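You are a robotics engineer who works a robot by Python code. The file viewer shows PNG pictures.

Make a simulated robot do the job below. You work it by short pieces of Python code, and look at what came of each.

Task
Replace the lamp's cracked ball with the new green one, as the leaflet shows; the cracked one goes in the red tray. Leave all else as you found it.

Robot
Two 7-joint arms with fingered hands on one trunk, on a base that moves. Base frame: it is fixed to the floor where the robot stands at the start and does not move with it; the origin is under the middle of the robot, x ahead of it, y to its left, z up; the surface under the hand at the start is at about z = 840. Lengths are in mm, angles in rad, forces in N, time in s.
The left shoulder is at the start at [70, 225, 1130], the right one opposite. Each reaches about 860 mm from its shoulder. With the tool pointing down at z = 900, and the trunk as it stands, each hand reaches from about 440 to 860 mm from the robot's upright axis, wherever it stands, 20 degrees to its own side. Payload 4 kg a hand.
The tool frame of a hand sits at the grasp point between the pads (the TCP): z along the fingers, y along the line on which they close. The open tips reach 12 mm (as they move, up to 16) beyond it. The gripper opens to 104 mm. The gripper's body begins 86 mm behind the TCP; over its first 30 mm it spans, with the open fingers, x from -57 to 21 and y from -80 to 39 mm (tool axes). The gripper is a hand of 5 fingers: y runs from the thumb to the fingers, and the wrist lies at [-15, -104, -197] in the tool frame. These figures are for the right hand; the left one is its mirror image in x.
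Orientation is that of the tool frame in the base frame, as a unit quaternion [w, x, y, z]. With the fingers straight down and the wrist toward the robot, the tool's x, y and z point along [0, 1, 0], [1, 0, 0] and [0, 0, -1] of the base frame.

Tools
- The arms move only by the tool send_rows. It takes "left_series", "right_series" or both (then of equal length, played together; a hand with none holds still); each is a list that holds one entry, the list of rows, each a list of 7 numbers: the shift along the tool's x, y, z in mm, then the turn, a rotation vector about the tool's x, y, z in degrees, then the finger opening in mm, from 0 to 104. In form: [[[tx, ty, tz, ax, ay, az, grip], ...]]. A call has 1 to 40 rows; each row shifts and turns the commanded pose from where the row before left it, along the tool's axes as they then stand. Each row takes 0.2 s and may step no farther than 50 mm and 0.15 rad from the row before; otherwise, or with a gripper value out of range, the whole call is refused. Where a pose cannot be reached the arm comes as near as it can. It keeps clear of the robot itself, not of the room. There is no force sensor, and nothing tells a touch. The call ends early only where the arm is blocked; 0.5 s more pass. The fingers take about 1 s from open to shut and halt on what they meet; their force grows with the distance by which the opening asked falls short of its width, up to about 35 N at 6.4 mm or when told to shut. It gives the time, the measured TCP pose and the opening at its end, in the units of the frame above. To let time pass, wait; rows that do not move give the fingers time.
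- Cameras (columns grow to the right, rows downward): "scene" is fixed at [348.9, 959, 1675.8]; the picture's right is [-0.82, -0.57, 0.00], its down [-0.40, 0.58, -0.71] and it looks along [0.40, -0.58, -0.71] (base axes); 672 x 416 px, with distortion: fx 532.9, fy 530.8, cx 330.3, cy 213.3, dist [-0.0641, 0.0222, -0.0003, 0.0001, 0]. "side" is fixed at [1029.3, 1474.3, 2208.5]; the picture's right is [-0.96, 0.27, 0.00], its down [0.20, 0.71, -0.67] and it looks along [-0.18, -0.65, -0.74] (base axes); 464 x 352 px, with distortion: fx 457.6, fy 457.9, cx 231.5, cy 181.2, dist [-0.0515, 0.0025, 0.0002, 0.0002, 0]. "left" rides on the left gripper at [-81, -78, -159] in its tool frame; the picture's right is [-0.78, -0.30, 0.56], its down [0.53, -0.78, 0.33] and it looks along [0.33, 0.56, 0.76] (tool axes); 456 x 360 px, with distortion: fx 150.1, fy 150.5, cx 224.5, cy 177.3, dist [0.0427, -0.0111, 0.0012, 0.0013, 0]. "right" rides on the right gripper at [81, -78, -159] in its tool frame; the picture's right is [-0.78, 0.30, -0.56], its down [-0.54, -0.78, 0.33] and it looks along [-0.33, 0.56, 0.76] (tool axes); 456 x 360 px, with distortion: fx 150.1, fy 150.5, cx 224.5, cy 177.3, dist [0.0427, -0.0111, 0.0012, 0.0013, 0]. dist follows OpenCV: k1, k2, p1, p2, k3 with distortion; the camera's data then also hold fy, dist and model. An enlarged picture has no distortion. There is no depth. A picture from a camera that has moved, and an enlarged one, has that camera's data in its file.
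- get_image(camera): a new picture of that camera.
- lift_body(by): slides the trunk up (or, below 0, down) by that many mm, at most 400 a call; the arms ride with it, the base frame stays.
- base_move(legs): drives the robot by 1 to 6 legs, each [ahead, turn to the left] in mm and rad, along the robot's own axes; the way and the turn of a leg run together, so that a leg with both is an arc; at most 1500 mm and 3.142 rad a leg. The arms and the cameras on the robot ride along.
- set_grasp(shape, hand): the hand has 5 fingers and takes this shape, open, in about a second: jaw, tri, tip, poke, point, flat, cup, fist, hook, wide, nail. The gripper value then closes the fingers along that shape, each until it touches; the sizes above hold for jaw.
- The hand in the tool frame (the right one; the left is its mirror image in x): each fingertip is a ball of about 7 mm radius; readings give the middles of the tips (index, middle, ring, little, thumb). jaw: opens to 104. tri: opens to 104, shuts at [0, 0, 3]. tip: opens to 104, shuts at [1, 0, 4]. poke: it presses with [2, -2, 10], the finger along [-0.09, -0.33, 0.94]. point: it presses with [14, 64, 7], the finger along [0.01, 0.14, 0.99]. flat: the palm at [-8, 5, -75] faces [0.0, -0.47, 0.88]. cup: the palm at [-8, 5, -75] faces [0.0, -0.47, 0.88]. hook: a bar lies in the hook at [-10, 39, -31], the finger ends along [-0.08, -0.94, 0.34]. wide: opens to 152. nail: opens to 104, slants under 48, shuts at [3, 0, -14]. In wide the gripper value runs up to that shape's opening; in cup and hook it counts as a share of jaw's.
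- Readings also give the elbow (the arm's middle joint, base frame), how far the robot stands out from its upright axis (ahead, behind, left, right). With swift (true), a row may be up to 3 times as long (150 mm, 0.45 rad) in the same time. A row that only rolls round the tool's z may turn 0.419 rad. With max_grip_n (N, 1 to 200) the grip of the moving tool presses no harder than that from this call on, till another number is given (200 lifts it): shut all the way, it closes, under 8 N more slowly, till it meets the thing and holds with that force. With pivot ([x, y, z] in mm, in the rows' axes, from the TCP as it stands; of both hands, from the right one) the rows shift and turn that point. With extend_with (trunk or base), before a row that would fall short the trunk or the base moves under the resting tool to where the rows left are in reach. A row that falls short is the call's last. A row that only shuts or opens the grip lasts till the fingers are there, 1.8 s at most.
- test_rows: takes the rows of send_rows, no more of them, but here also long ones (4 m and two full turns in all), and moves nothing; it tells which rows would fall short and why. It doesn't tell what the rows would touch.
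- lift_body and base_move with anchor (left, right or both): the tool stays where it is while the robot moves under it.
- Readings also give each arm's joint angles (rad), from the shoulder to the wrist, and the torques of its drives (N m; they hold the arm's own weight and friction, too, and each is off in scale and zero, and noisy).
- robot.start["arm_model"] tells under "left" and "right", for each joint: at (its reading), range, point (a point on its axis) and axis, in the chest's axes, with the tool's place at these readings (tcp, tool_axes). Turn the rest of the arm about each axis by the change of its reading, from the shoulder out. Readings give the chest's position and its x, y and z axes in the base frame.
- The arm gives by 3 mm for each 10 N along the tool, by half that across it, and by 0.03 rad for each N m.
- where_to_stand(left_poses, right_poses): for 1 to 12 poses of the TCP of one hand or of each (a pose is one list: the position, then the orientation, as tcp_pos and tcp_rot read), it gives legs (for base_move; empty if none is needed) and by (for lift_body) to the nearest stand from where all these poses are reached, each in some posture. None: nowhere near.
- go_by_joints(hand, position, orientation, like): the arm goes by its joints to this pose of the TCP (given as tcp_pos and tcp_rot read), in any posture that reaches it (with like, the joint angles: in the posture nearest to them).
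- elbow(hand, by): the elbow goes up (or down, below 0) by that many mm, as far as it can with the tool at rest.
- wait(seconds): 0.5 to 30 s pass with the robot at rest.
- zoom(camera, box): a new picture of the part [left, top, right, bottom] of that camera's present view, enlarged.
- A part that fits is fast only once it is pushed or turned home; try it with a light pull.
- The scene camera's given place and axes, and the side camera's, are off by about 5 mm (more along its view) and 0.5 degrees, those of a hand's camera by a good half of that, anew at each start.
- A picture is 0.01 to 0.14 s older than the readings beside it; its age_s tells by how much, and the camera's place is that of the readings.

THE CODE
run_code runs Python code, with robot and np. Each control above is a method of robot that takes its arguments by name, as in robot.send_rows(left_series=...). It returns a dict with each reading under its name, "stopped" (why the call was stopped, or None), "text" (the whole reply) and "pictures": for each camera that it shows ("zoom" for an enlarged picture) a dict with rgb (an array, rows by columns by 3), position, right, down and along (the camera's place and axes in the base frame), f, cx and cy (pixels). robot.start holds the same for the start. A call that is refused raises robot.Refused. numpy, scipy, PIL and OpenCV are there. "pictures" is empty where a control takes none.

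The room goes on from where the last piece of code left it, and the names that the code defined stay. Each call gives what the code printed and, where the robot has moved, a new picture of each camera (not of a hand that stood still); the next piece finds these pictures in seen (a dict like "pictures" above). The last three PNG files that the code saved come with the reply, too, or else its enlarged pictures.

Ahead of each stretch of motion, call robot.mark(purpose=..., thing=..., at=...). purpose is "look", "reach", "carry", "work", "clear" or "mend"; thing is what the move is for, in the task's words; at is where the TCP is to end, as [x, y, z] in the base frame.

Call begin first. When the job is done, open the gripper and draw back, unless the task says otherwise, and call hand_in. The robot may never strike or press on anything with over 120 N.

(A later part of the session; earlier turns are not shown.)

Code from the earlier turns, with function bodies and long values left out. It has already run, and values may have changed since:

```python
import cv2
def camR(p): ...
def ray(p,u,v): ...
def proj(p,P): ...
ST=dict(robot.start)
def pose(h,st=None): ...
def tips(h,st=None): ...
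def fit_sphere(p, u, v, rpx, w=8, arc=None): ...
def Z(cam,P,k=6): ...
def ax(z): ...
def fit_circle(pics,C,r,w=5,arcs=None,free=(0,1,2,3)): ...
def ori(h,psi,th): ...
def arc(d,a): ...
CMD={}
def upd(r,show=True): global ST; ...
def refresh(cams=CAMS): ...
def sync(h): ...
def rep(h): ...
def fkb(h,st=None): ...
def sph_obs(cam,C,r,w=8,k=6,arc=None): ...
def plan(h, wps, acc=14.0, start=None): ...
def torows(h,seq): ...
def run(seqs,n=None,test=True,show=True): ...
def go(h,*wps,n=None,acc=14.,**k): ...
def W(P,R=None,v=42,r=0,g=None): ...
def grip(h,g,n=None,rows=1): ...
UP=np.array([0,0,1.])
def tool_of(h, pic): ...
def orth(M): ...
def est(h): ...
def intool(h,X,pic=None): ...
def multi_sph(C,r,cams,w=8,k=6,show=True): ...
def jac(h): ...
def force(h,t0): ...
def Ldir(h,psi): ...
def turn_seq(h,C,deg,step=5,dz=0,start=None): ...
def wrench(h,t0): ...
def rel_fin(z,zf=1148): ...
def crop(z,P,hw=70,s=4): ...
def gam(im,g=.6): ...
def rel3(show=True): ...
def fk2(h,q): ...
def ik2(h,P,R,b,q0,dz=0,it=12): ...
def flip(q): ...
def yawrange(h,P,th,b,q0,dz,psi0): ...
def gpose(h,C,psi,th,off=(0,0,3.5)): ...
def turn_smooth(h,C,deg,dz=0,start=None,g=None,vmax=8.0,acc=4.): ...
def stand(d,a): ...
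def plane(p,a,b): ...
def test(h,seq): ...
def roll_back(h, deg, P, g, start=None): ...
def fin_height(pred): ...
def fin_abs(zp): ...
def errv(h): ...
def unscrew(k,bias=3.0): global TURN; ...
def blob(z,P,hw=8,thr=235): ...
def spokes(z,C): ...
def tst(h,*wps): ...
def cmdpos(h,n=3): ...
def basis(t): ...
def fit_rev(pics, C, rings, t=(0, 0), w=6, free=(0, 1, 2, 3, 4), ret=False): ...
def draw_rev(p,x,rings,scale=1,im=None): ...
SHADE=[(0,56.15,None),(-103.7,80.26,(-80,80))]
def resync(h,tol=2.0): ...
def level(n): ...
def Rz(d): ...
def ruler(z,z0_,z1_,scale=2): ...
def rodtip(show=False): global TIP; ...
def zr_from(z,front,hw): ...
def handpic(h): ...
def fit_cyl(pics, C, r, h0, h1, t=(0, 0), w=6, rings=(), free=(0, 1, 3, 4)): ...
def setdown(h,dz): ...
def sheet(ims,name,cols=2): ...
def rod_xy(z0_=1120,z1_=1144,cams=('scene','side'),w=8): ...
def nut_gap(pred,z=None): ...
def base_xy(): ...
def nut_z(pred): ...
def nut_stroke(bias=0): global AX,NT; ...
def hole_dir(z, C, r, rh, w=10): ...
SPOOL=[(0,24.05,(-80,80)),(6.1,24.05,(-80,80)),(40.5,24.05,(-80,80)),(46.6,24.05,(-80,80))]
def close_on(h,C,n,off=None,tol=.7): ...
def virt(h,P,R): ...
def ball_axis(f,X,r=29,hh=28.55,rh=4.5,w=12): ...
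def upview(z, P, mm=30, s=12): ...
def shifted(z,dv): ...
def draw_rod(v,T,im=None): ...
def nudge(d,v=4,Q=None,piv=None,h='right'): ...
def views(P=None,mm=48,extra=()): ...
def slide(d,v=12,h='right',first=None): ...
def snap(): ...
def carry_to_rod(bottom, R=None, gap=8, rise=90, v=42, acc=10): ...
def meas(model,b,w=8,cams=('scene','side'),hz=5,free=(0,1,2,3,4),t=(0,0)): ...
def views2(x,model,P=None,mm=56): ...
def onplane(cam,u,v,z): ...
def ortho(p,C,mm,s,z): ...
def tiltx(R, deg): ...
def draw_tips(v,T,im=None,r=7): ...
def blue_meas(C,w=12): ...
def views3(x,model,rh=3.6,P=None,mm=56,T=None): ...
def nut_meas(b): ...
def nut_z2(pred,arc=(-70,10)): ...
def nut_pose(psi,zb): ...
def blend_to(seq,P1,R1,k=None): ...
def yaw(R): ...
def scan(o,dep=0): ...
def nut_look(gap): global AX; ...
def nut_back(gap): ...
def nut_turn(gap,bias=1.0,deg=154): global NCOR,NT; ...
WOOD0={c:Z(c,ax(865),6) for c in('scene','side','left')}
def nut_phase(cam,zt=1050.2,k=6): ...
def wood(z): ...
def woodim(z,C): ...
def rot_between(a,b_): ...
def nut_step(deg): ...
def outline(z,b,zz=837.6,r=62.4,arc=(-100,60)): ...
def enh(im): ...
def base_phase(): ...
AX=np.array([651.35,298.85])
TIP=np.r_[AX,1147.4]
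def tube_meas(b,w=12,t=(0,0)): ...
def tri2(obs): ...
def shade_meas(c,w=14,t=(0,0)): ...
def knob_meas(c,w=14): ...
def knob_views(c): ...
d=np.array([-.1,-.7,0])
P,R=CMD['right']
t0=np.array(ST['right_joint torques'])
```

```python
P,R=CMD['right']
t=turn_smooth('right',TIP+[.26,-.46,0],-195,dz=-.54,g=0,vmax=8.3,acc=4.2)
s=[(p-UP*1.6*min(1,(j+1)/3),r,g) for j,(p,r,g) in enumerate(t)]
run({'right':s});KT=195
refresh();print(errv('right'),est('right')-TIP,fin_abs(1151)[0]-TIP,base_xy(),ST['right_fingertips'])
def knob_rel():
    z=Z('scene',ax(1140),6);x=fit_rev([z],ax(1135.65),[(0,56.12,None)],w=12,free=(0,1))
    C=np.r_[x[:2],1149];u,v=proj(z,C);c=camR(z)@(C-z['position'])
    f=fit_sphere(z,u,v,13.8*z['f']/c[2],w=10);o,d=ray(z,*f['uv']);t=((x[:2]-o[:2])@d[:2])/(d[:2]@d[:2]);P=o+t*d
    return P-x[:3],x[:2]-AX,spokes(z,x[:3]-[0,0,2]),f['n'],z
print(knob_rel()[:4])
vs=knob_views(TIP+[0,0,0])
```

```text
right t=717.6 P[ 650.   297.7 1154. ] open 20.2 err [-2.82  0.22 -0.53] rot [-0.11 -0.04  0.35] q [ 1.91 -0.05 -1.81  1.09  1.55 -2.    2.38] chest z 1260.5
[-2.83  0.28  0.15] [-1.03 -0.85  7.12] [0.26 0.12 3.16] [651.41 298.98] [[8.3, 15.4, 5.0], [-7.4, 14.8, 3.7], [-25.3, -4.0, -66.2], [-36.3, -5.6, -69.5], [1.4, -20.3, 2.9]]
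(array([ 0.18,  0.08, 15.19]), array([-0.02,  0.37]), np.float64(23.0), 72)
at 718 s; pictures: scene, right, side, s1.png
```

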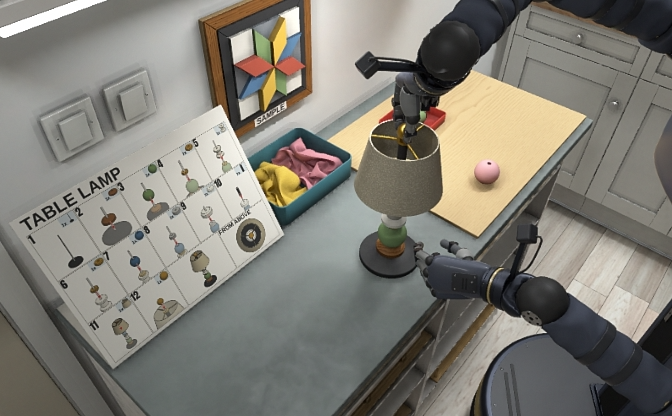

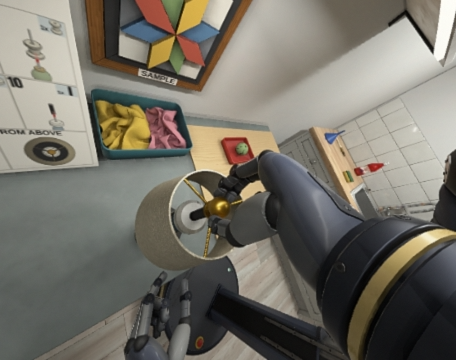

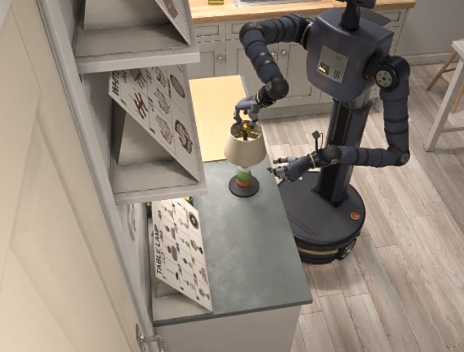

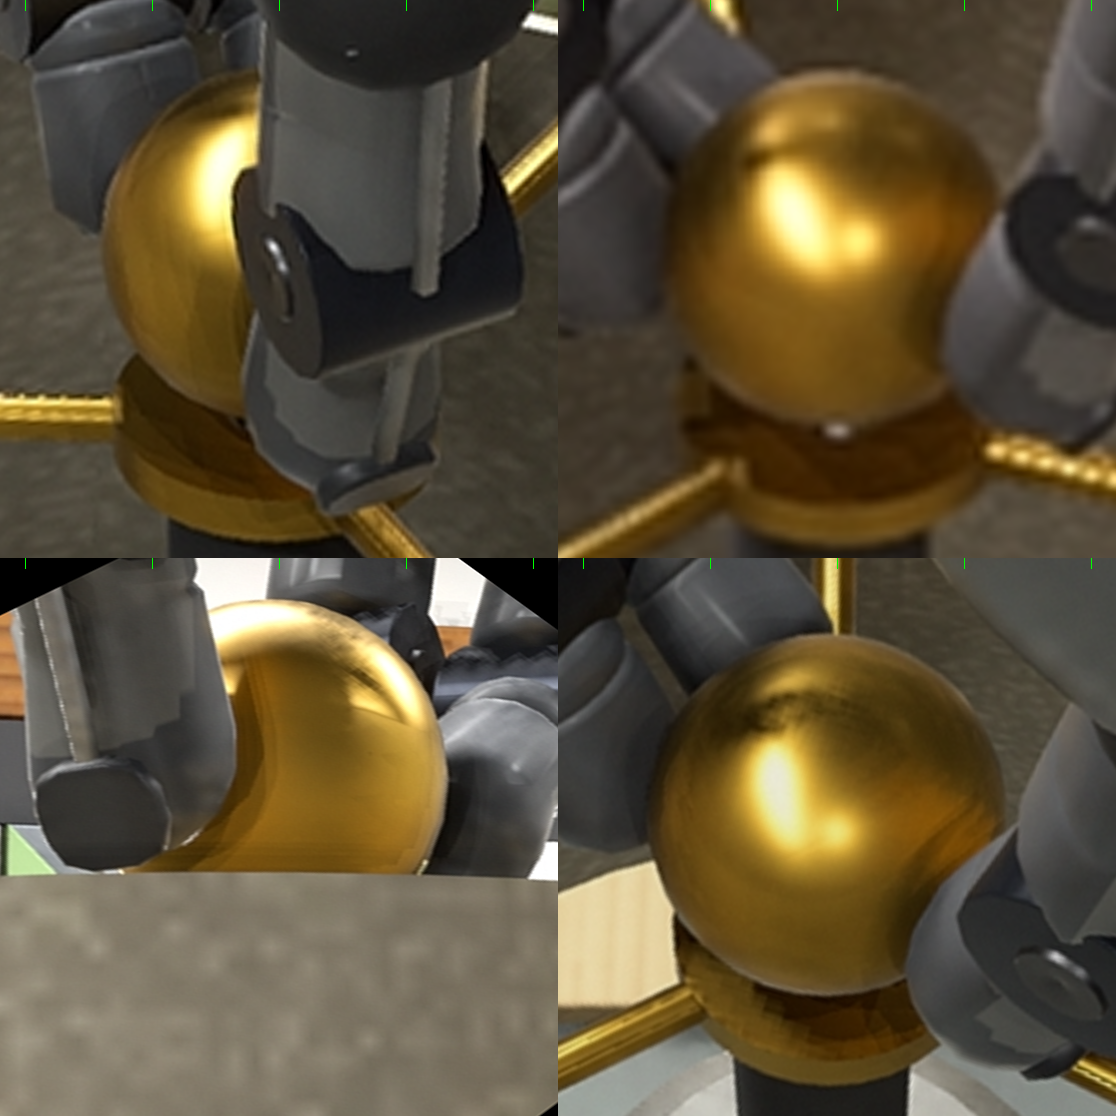

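```python
KCOR=np.zeros(3);KLOG=[]
def knob_back(rel,psi=145,sl=None,n=12):
    global AX
    resync('right');zk=1135.65+rel;P0,R0_=CMD['right'];u=np.array([np.cos(np.radians(psi)),np.sin(np.radians(psi)),0])
    P=ax(zk+5.4)+u*1.0+KCOR
    s=[(P0,R0_,44)]+roll_back('right',(psi-yaw(R0_)+360)%360,P,44)
    run({'right':s} if sl is None else {'right':s,'left':sl},show=False,n=n)
    refresh();b=base_xy();AX=b+[-.03,-.15];r_,dxy,sp,nn,z=knob_rel();d=ax(1135.65+r_[2]+5.4)+u*1.0-est('right')
    print('turn',KT,'rel %.2f'%r_[2],nn,'shade',dxy,'spokes',sp,'base',b,'centring',d);KLOG.append((KT,r_[2]));return r_[2],d
def knob_turn(d,deg=195,bias=.8,vmax=8.3):
    global KT,KCOR
    P,R=CMD['right'];d=d*(np.linalg.norm(d)>1.2);P=P+d;KCOR=KCOR+d*.6
    s=([(P,R,44)] if d.any() else [])+[(P,R,0)]
    t=turn_smooth('right',P,-deg,dz=-.54*deg/195,g=0,vmax=vmax,acc=4.2,start=(P,R))
    dP=np.r_[AX+KEND-P[:2],0]*deg/195
    t=[(p+dP*(j+1)/len(t)-UP*bias*min(1,(j+1)/3),r,g) for j,(p,r,g) in enumerate(t)]
    run({'right':s+t},show=False);KT+=deg;refresh()
    r_,dxy,sp,nn,z=knob_rel();print('   end: rel %.2f'%r_[2],'shade',dxy,'spokes',sp,'tcp',est('right')-ax(1135.65+r_[2]),'err',errv('right'),'tq',ST['right_joint torques'][4:])
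KEND=np.array([1.3,-1.0]);ims=[]
rel=15.2
for i in range(2):
    rel,d=knob_back(rel);ims.append(upview(Z('scene',ax(1145),6),ax(1145),56,8)['rgb']);knob_turn(d);rel-=.54
sheet(ims,'s1.png',3)
```

```text
turn 195 rel 15.50 66 shade [-0.03  0.43] spokes 23.0 base [651.41 298.98] centring [1.09 1.74 0.42]
   end: rel 14.66 shade [0.11 0.46] spokes 23.0 tcp [-0.91 -0.73  4.99] err [-2.5   0.15  0.36] tq [-1.25, -0.54, 0.08]
turn 390 rel 15.20 69 shade [-0.17  0.58] spokes 22.5 base [651.49 299.01] centring [ 0.99 -1.53  0.28]
   end: rel 14.14 shade [-0.11  0.58] spokes 23.0 tcp [-1.11 -1.14  7.51] err [-2.55 -0.11  2.36] tq [-0.63, -0.25, -0.06]
at 739 s; pictures: scene, side, s1.png
```

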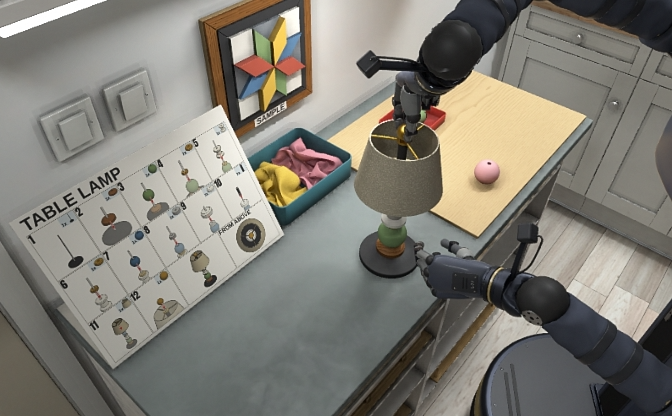

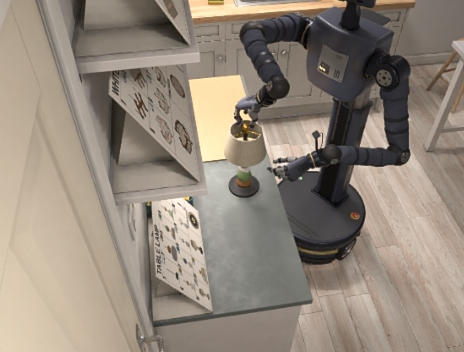

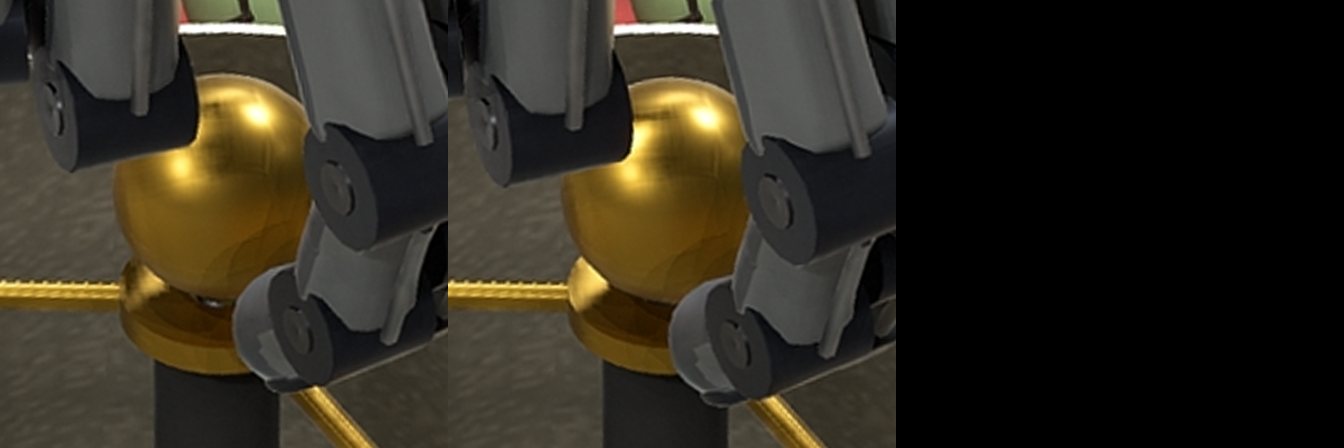

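```python
ims=[];rel=14.2
for i in range(3):
    r_,d=knob_back(rel);d[2]+=rel-r_-.2;ims.append(upview(Z('scene',ax(1145),6),ax(1145),56,8)['rgb']);knob_turn(d);rel-=.53
sheet(ims,'s1.png',3)
```

```text
resync right [-1.49  1.12  0.84]
turn 585 rel 14.56 66 shade [-0.17  0.57] spokes 22.5 base [651.51 299.02] centring [-1.07  0.23  0.24]
   end: rel 13.95 shade [1.04 0.36] spokes 23.0 tcp [-0.15 -0.63  6.4 ] err [-2.26  0.47  1.84] tq [-1.34, -0.79, 0.03]
turn 780 rel 13.95 68 shade [-0.09  0.46] spokes 22.5 base [651.55 299.13] centring [-0.3   1.34  0.04]
   end: rel 13.36 shade [ 3.28 -0.36] spokes 23.0 tcp [ 0.08 -1.34  6.62] err [-1.14 -0.31  2.56] tq [-1.24, -0.77, 0.07]
turn 975 rel 13.42 63 shade [-0.12  0.44] spokes 22.0 base [651.54 299.43] centring [-0.82 -0.42 -0.92]
   end: rel 12.87 shade [-0.04  0.45] spokes 22.5 tcp [-1.42 -1.08  5.42] err [-3.08 -0.81  2.43] tq [-1.12, -0.68, 0.0]
at 771 s; pictures: scene, right, side, s1.png
```

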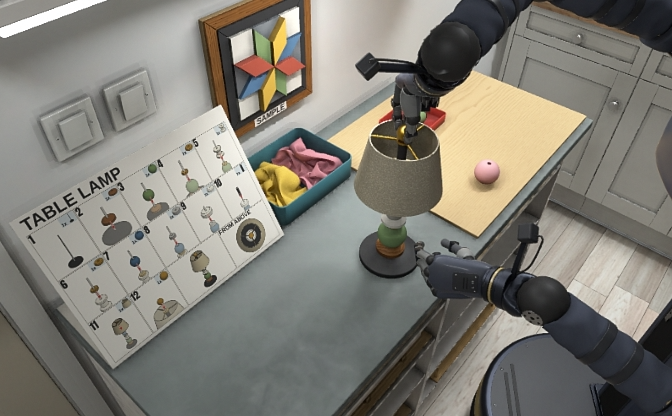

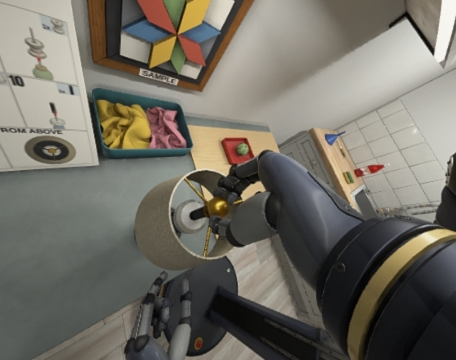

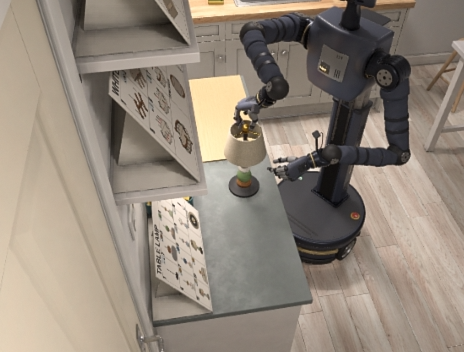

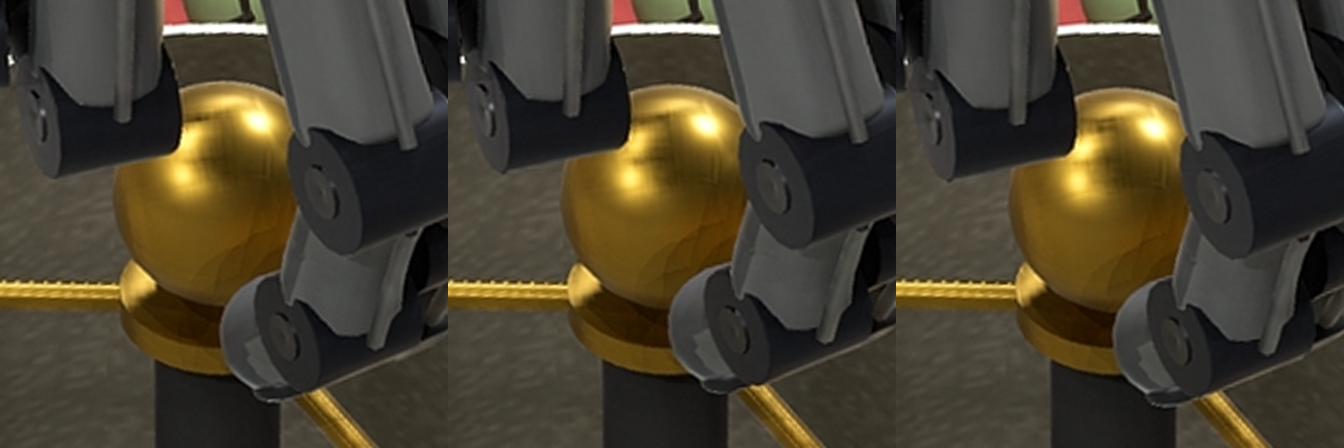

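```python
resync('left');RS=ori('left',43,78);LS=Ldir('left',43)
gs=ax(963)-RS@[0,-1.0,6.0]
sl=plan('left',[W(gs+LS*62+UP*3,RS,r=20,g=66,v=16),W(gs+LS*8,RS,v=14,r=3),W(gs,RS,v=5)],acc=6)
print(len(sl),test('left',sl+plan('left',[W(gs-UP*14,RS)],start=sl[-1][:2])))
# clearance of the hand's box to the shade's lower rim
box=np.array([[x_,y_,z_] for x_ in(-24,0) for y_ in np.linspace(-68,65,9) for z_ in np.linspace(-129,-40,12)])
print(min(np.min(np.hypot(np.maximum(np.linalg.norm((p+box@r.T)[:,:2]-AX,axis=1)-80,0),np.maximum(1032-(p+box@r.T)[:,2],0))) for p,r,g_ in sl))
r_,d=knob_back(12.8);d[2]+=12.8-r_-.2;knob_turn(d)
```

```text
11 every row is in reach
26.930175645225646
turn 1170 rel 12.92 64 shade [-0.12  0.44] spokes 22.0 base [651.56 299.45] centring [-1.71 -0.27 -0.64]
   end: rel 11.90 shade [0.   0.46] spokes 23.0 tcp [-0.21 -1.19  4.92] err [-1.6  -0.16  1.9 ] tq [-1.03, -0.3, -0.04]
at 781 s; pictures: scene, side, 2723_zoom.png, 2724_zoom.png, 2731_zoom.png
```

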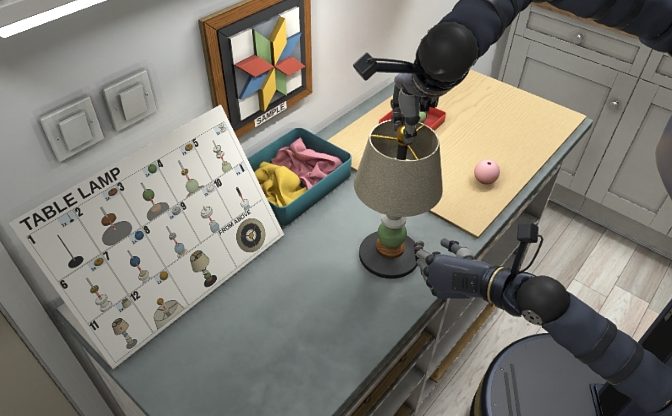

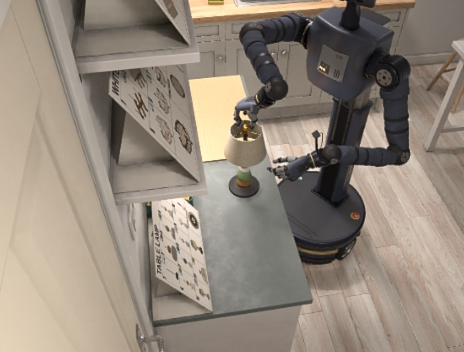

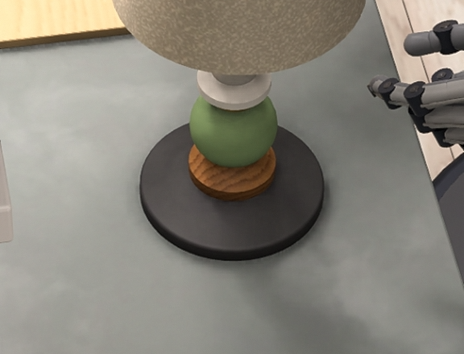

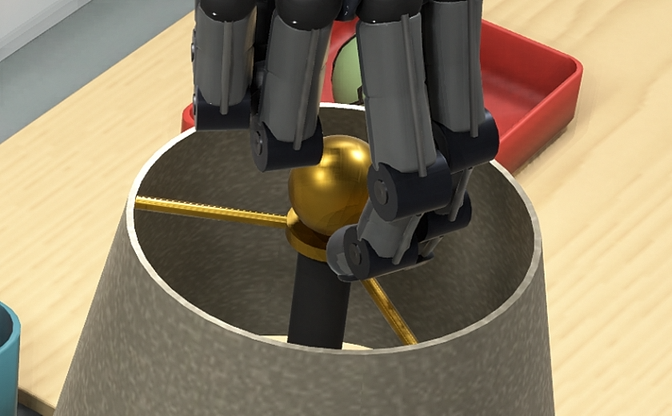

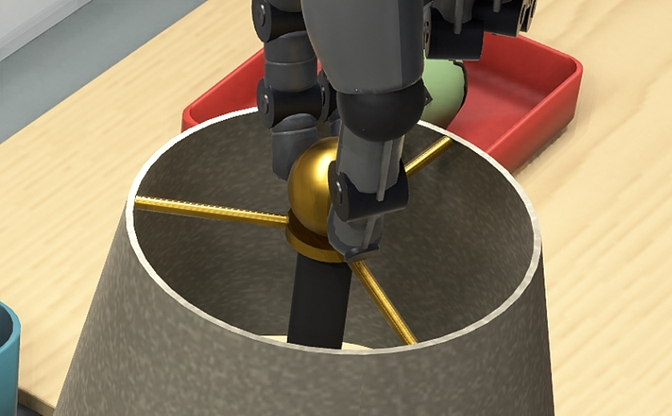

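```python
W1=woodim(Z('side',ax(870),6),base_xy());print('lamp turned so far',rot_between(woodim(WOOD0['side'],[640.6,304.3]),W1),base_phase())
robot.mark(purpose='reach',thing='white spool (to steady the lamp)',at=list(gs))
r_,d=knob_back(12.2,sl=sl,n=20)
resync('left');T=tips('left')[[0,4]]+RS[:,2]*2;print(T-ax(0),T.mean(0)-ax(0),errv('left'))
xsp=fit_rev([Z('left',ax(962),4)],ax(941),SPOOL,w=14,free=(0,1,2));print('spool by left cam',xsp[:3]-ax(941),fit_rev.q)
vs=[upview(Z(c,ax(962),4 if c=='left' else 6),ax(962),110,5) for c in('scene','side','left')]
sheet([draw_tips(v,T,draw_rev(v,xsp,SPOOL)) for v in vs],'s1.png',3)
```

```text
lamp turned so far (np.float64(0.9462845474007455), np.float64(-5.0)) [np.float64(1.4), np.float64(1.5)]
  resync right [ 0.82 -0.07  1.96]
turn 1365 rel 12.32 68 shade [-0.12  0.43] spokes 22.0 base [651.56 299.45] centring [1.64 0.4  1.29]
[[ 31.23  27.22 960.01]
 [-28.41 -27.74 960.64]] [  1.41  -0.26 960.33] [ 0.39  0.1  -1.76]
spool by left cam [ 1.52 -1.46 -0.96] 0.5806451612903226
at 784 s; pictures: scene, right, left, side, s1.png
```

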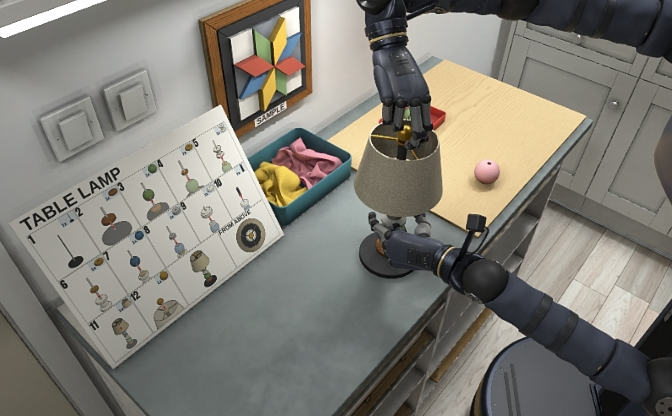

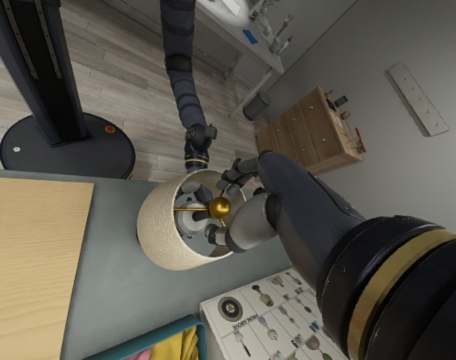

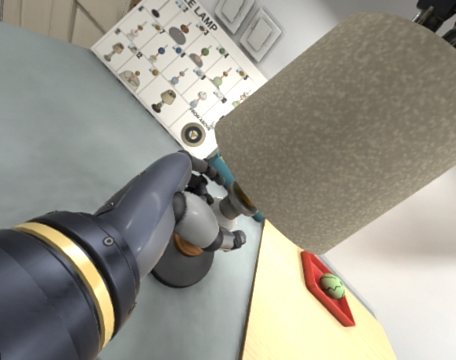

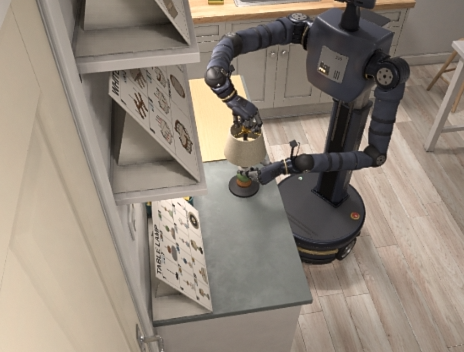

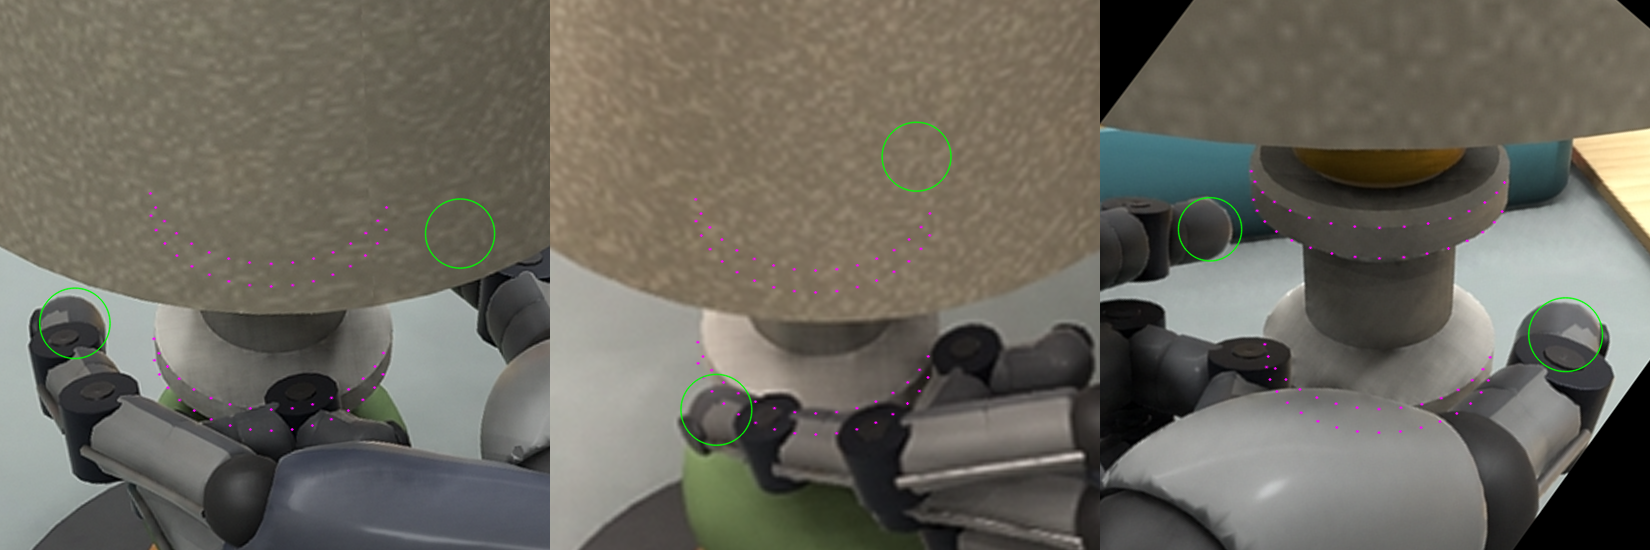

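```python
Pl=CMD['left'][0]+[-.7,-.3,0];t0=np.array(ST['left_joint torques'])
robot.mark(purpose='work',thing='white spool (to steady the lamp)',at=list(Pl-UP*6))
run({'left':[(Pl,RS,0)]+plan('left',[W(Pl-UP*6.5,RS,v=3,g=0)],start=(Pl,RS))},n=14)
print(force('left',t0)[0],ST['left_fingertips'][0],ST['left_fingertips'][4])
refresh();b=base_xy();print(b,knob_rel()[:4])
robot.mark(purpose='work',thing="lamp's top knob (tighten)",at=list(CMD['right'][0]))
d=ax(1135.65+12.2+4.9)+np.array([-.82,.57,0])-est('right');print(d)
def vtorque():
    w=wrench('right') if False else None
def kstate():
    r_,dxy,sp,nn,z=knob_rel();p,R_=pose('right')
    print('KT',KT,'yaw %.1f err %.2f'%(yaw(R_),yaw(R_)-yaw(CMD['right'][1])),'rel %.2f'%r_[2],'shade',dxy,'spokes',sp,'tcp',est('right')-ax(1135.65+r_[2]),'tq',ST['right_joint torques'][4:],'tips',[ST['right_fingertips'][k] for k in(0,1,4)],'left',errv('left'),'base',base_xy(),base_phase())
knob_turn(d,deg=110,bias=.3);kstate()
```

```text
left t=786.9 P[644.4 313.2 959.4] open 9.8 err [-3.14  9.25  1.65] rot [-0.01 -0.33  0.41] q [ 0.22  0.26 -0.5   1.67  0.76 -0.36  1.02] chest z 1261.5
[ 9.45 -9.21 -4.17] [-2.8, 1.4, 2.8] [-2.2, -12.8, 0.7]
[660.11 285.85] (array([ 0.1 ,  0.05, 18.43]), array([-0.19,  2.09]), np.float64(55.5), 36)
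[ 1.24 -1.29  0.56]
   end: rel 12.98 shade [-0.65 -2.64] spokes 39.5 tcp [0.77 1.37 4.06] err [0.02 2.28 0.96] tq [-0.26, -0.76, -0.2]
KT 1475 yaw 35.4 err 0.38 rel 15.29 shade [ 0.11 -3.26] spokes 38.5 tcp [0.77 1.37 1.75] tq [-0.26, -0.76, -0.2] tips [[3.3, -1.3, 2.4], [-9.6, 6.1, 6.0], [-4.6, 1.6, 0.1]] left [ 0.57  1.82 -1.72] base [658.54 287.86] [np.float64(5.6), np.float64(0.2)]
at 803 s; pictures: scene, right, left, side, 2780_zoom.png, 2781_zoom.png, 2782_zoom.png
```

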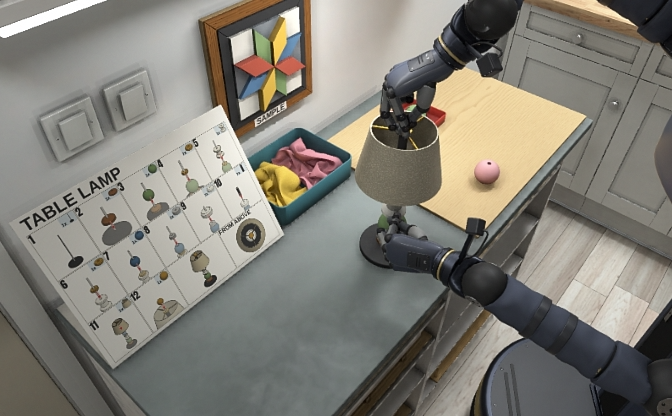

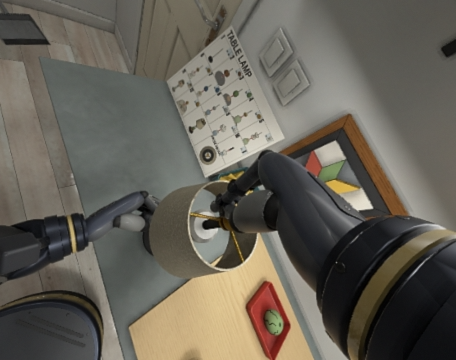

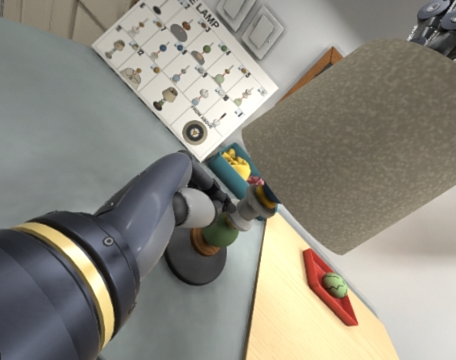

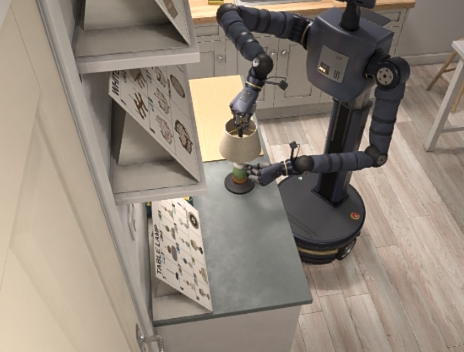

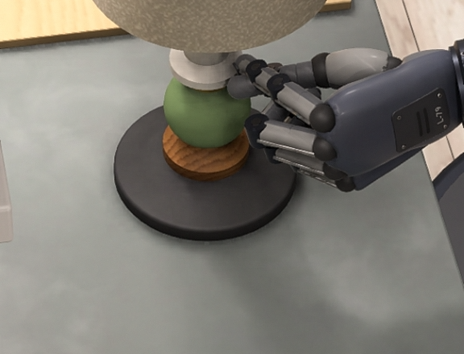

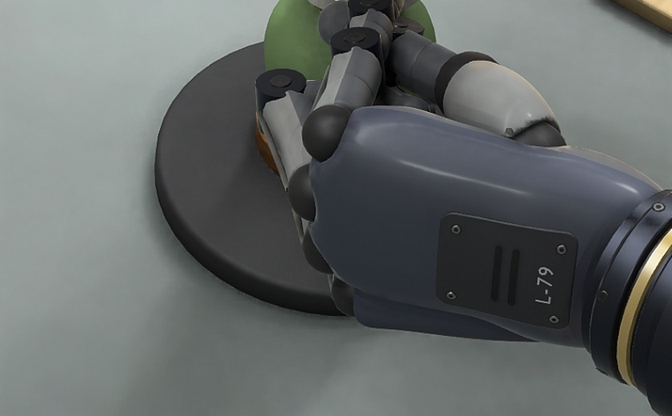

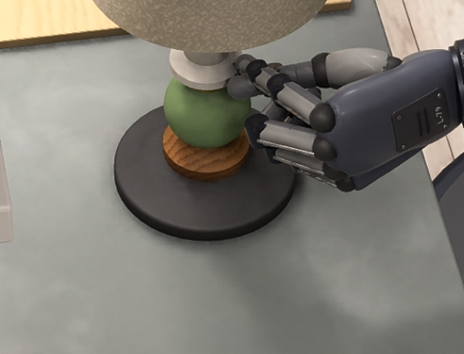

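```python
refresh()
zd=Z('side',np.array([670,275,850.]),6)
def pl(z,u,v,zz): o,d=ray(z,u,v);return o+d*(zz-o[2])/d[2]
AXold=AX.copy();AX=np.array([672.,272.])
for i in range(3):
    xb,e=fit_circle([Z('scene',ax(850),6),Z('side',ax(850),6)],np.r_[AX,837.6],62.4,w=22 if i==0 else 8,arcs=(-100,20),free=(0,1));AX=xb[:2].copy();print(xb)
c=ax(1135.65);zz=[Z('scene',c-[0,0,45],3.3),Z('side',c-[0,0,45],6)]
xs=fit_rev(zz,c,SHADE,w=20);xs=fit_rev(zz,xs[:3],SHADE,w=6,t=xs[3:]);print('shade',xs[:3],np.degrees(xs[3:]),fit_rev.q)
print('right tips',tips('right')-ax(0));print('left tips',tips('left')-ax(0))
ims=[draw_rev(p,xs,SHADE) for p in zz]
v2=[draw_rev(upview(Z(cm,ax(850),5),ax(880),190,2.6),np.r_[AX,837.6,0,0],[(0,62.4,(-100,100))]) for cm in('scene','side')]
sheet(ims+v2,'s1.png',2)
sheet([upview(Z(cm,ax(1140),6 if cm!='right' else 4),ax(1142),110,5)['rgb'] for cm in('scene','side','right')],'s2.png',3)
```

```text
[663.86 278.06 837.6   62.4 ]
[663.88 278.05 837.6   62.4 ]
[663.85 278.03 837.6   62.4 ]
shade [ 663.69  277.29 1136.08] [-0.06 -0.65] 0.8834355828220859
right tips [[ -14.41   24.91 1150.69]
 [  -0.89   18.68 1147.15]
 [  -0.48    0.85 1219.82]
 [   5.15   -9.87 1223.83]
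 [  -7.48   20.14 1153.02]]
left tips [[-19.97  22.26 960.28]
 [-51.46  60.43 958.33]
 [-60.05  65.69 943.53]
 [-66.97  72.23 934.41]
 [-11.6   33.38 953.23]]
at 817 s; pictures: s1.png, s2.png
```

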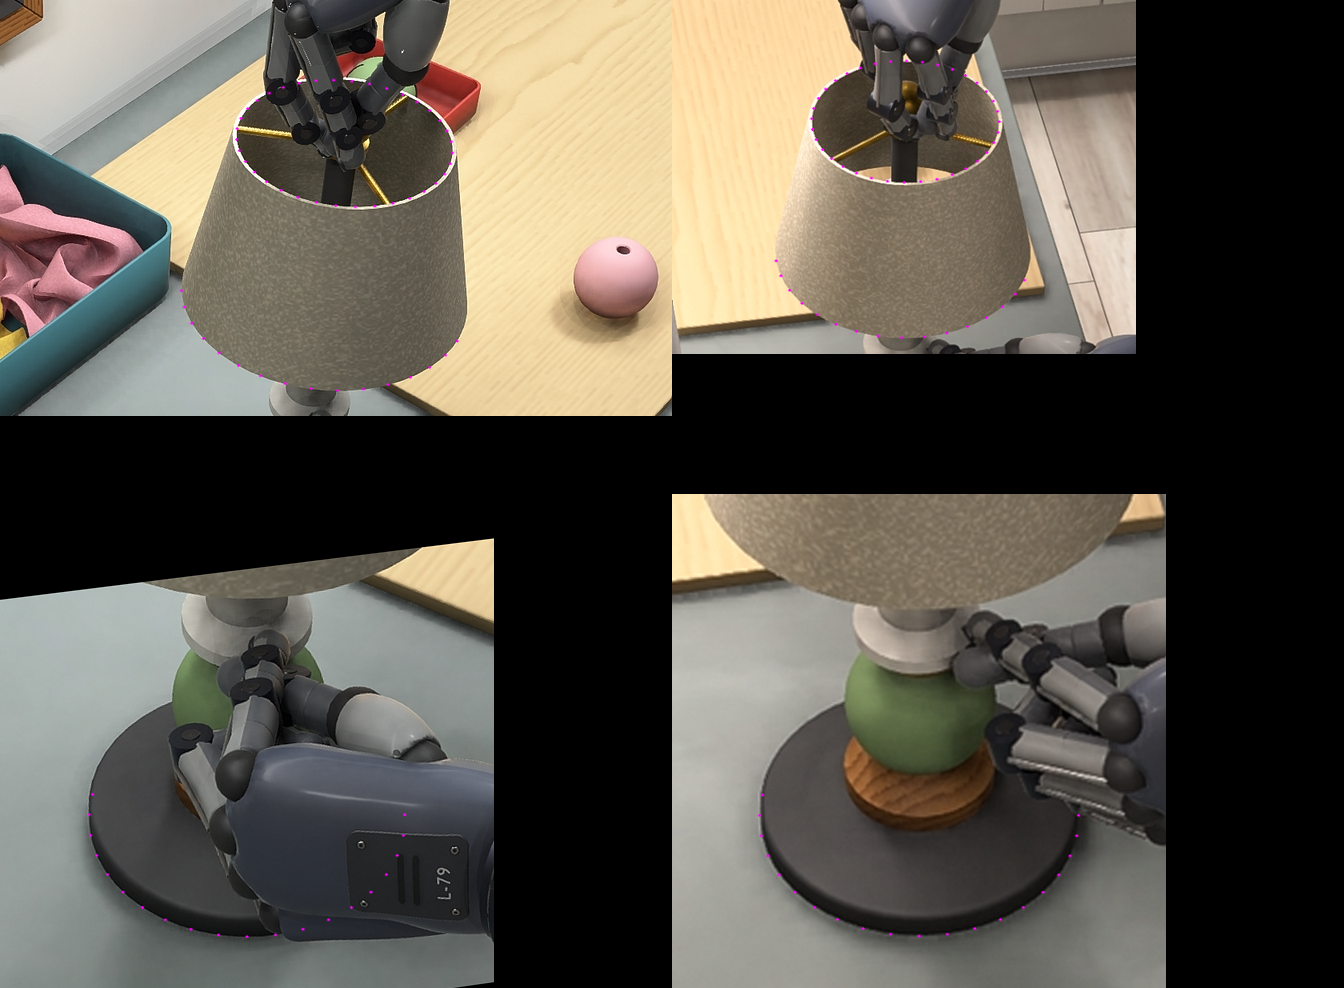

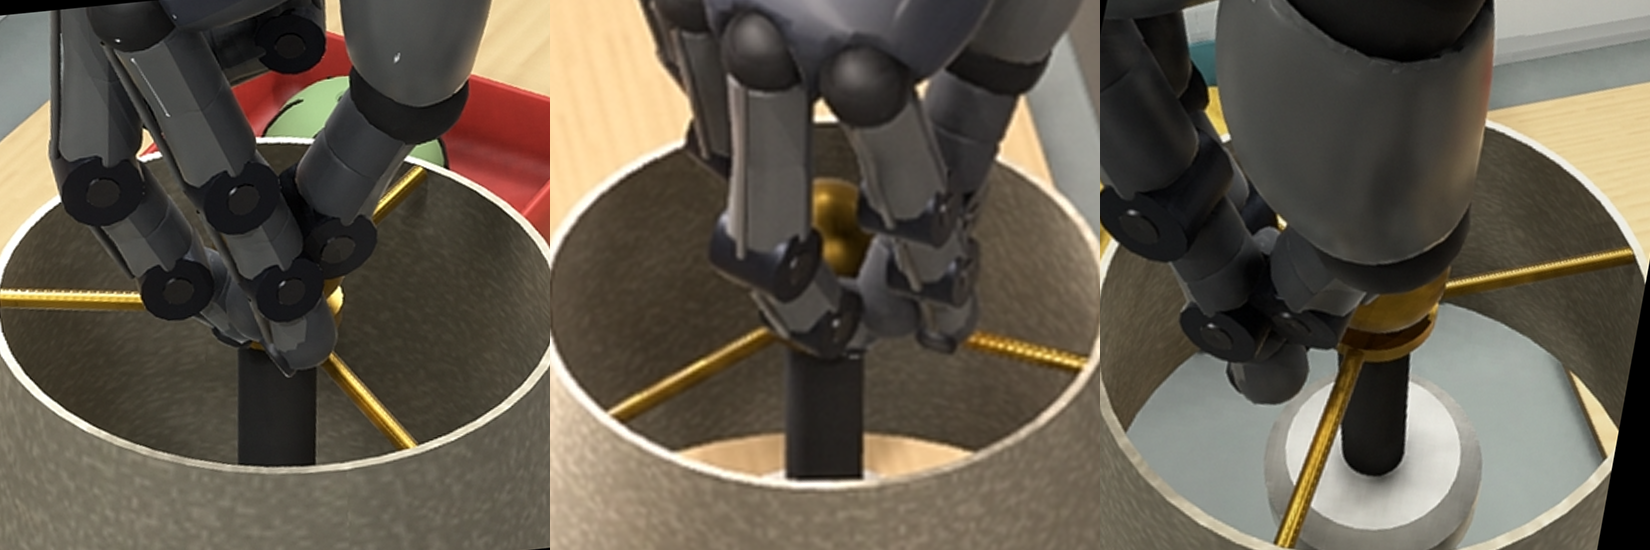

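```python
AX=np.array([663.85,277.9]);TIP=np.r_[AX,1147.4]
print(cmdpos('right')-CMD['right'][0],cmdpos('left')-CMD['left'][0],pose('left')[0]-CMD['left'][0])
P,R=CMD['right'];Pl=CMD['left'][0]
R1=ori('right',145,0);u=np.array([-.82,.57,0])
robot.mark(purpose='mend',thing="lamp's top knob",at=list(ax(1153)))
sr=plan('right',[W(P+[-3,6,14],R,v=5,r=5,g=0),W(P+[-3,6,36],R,v=10,r=8,g=0),W(np.r_[AX+u[:2],1192],ori('right',110,0),v=42,r=10,g=44),W(np.r_[AX+u[:2],1178],R1,v=42,g=44)],acc=9)
sl=plan('left',[W(Pl+LS*40+UP*6,RS,v=10,r=15,g=0),W(Pl+LS*135+UP*14,ori('left',43,70),v=18,g=40)],acc=6)
run({'right':sr,'left':sl})
refresh();b=base_xy();AX=b+[-.03,-.15];TIP=np.r_[AX,1147.4]
W2=woodim(Z('side',ax(870),6),b);print('base',b,'lamp turned',rot_between(woodim(WOOD0['side'],[640.6,304.3]),W2))
print(knob_rel()[:4],rel_fin(Z('scene',ax(1140),6))[1] if False else '')
xs,xh=shade_meas(ax(1135.7),w=8)
print(est('right')-ax(0))
```

```text
[-1.08 -0.35  0.61] [-0.28  0.72 -0.55] [ 0.96  1.95 -0.95]
right t=827.4 P[ 663.   276.9 1179.7] open 43.2 err [-0.03 -1.57  1.7 ] rot [0.05 0.15 0.69] q [ 1.67  0.28 -1.35  0.94  2.14 -1.67 -1.27] chest z 1265.3
left t=827.4 P[557.  403.4 971. ] open 40.8 err [ 1.53  0.72 -0.75] rot [-0.14  0.15 -0.2 ] q [ 0.13  0.64 -0.41  1.88  0.96 -0.43  1.03] chest z 1265.3
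base [663.51 278.53] lamp turned (np.float64(0.9543720722830994), np.float64(-4.0))
(array([-0.58, -0.27, 12.48]), array([0.43, 0.55]), np.float64(23.0), 97) 
shade [  0.43   0.76 -11.75] [ 0.   -0.23] 0.8970588235294118 hub [  0.36   0.78 -11.75] 0.5827586206896552 spokes [np.float64(23.0), np.float64(23.5)]
[  -0.18   -0.82 1179.81]
at 827 s; pictures: scene, right, left, side, s1.png
```

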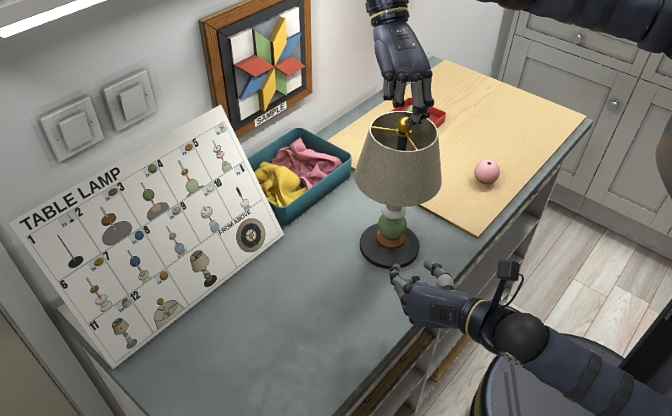

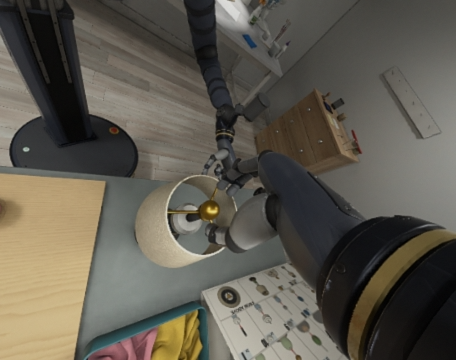

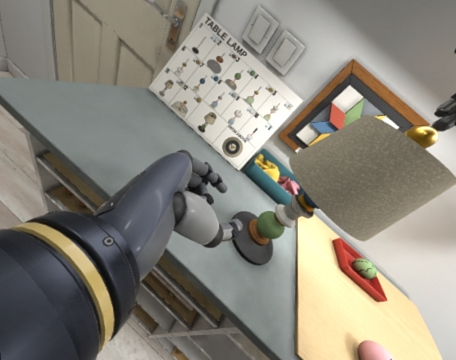

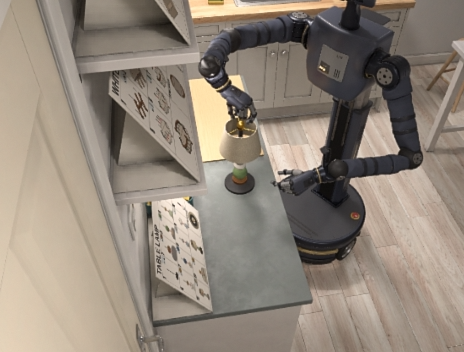

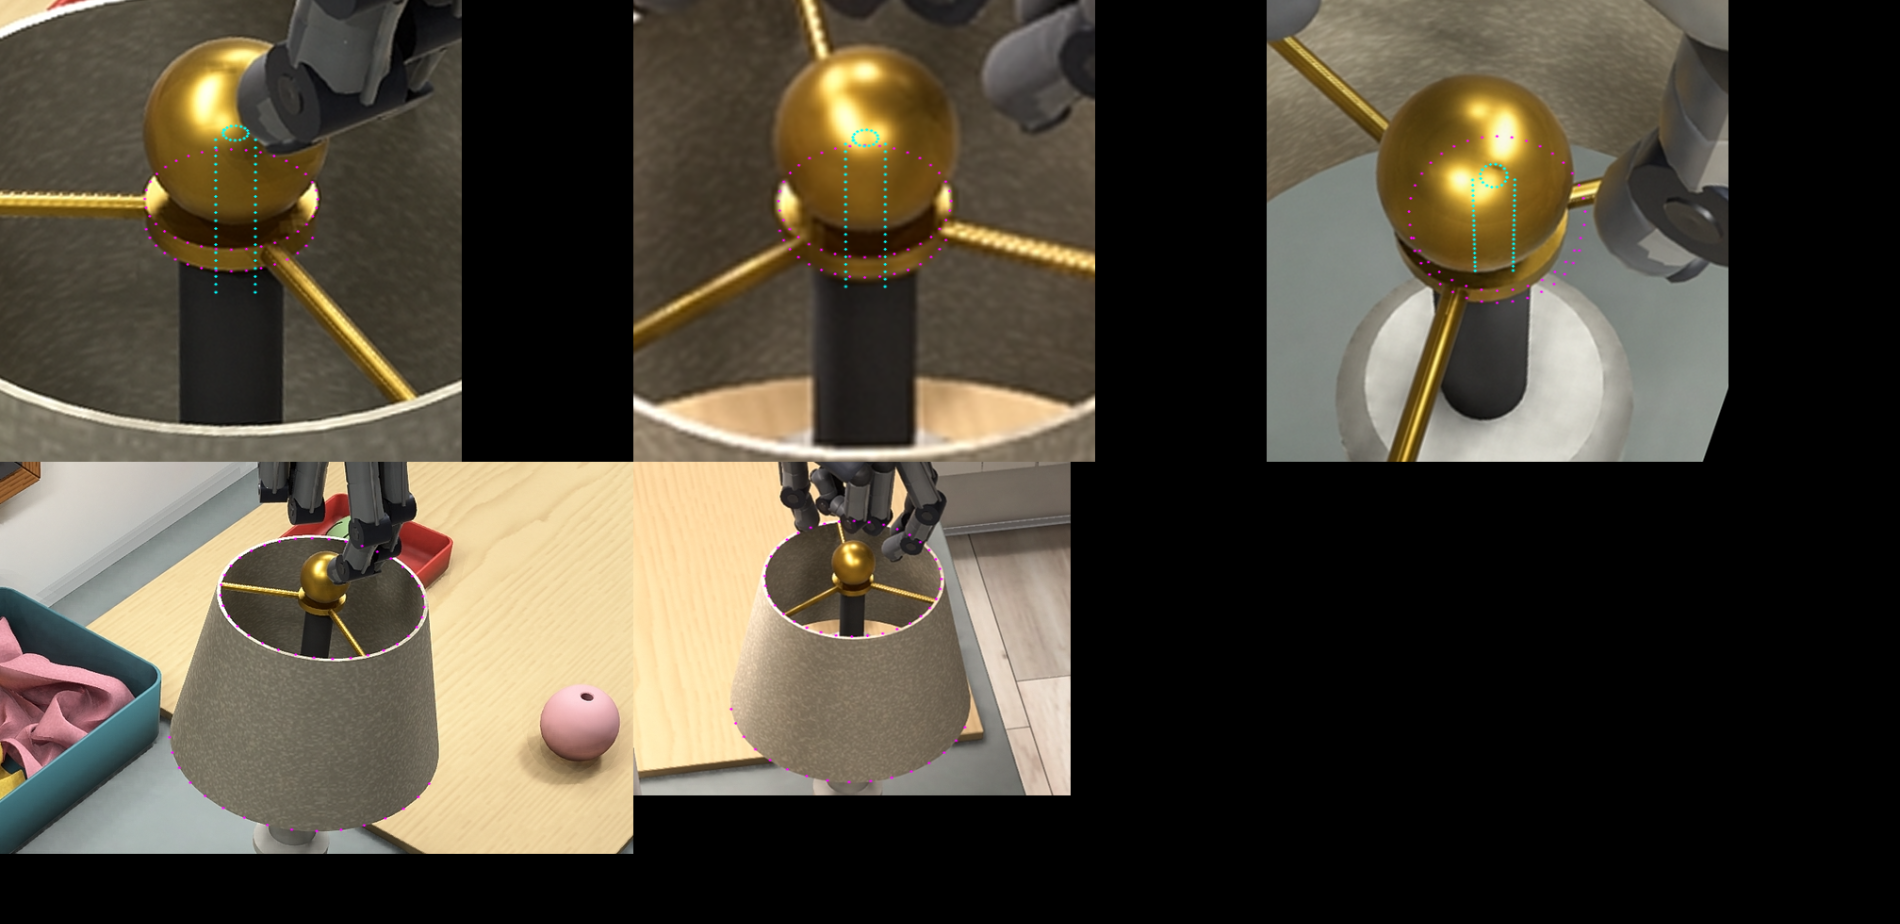

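```python
X,fs=multi_sph(ax(1148),13.8,('scene','side'),w=6);print('knob',X-ax(0))
KZ0=Z('left',ax(1140),6)
resync('right');P,R=CMD['right'];d=ax(X[2]+4.9)+u*1.0-est('right');print(d)
robot.mark(purpose='reach',thing="lamp's top knob",at=list(P+d))
go('right',W(P+[d[0],d[1],d[2]+6],R,v=9,r=2),W(P+d,R,v=3),acc=5,n=18)
refresh();print(est('right')-X,knob_rel()[:4])
vs=knob_views(TIP+[0,0,0])
```

```text
scene 87 [ 658.44  289.17 1156.33] res [-0.03 -0.09  0.1 ]
  side 91 [ 666.78  289.43 1157.19] res [ 0.08  0.21 -0.26]
knob [  -0.05    0.14 1147.94]
[ -0.64   1.39 -26.97]
right t=828.6 P[ 663.4  279.9 1151.8] open 43.2 err [1.01 0.04 0.77] rot [0.05 0.15 0.54] q [ 1.62  0.29 -1.35  0.97  2.11 -1.63 -1.28] chest z 1265.3
[0.11 1.95 4.  ] (array([-0.44, -0.2 , 12.56]), array([0.41, 0.58]), np.float64(22.5), 75)
at 829 s; pictures: scene, right, side, s1.png
```

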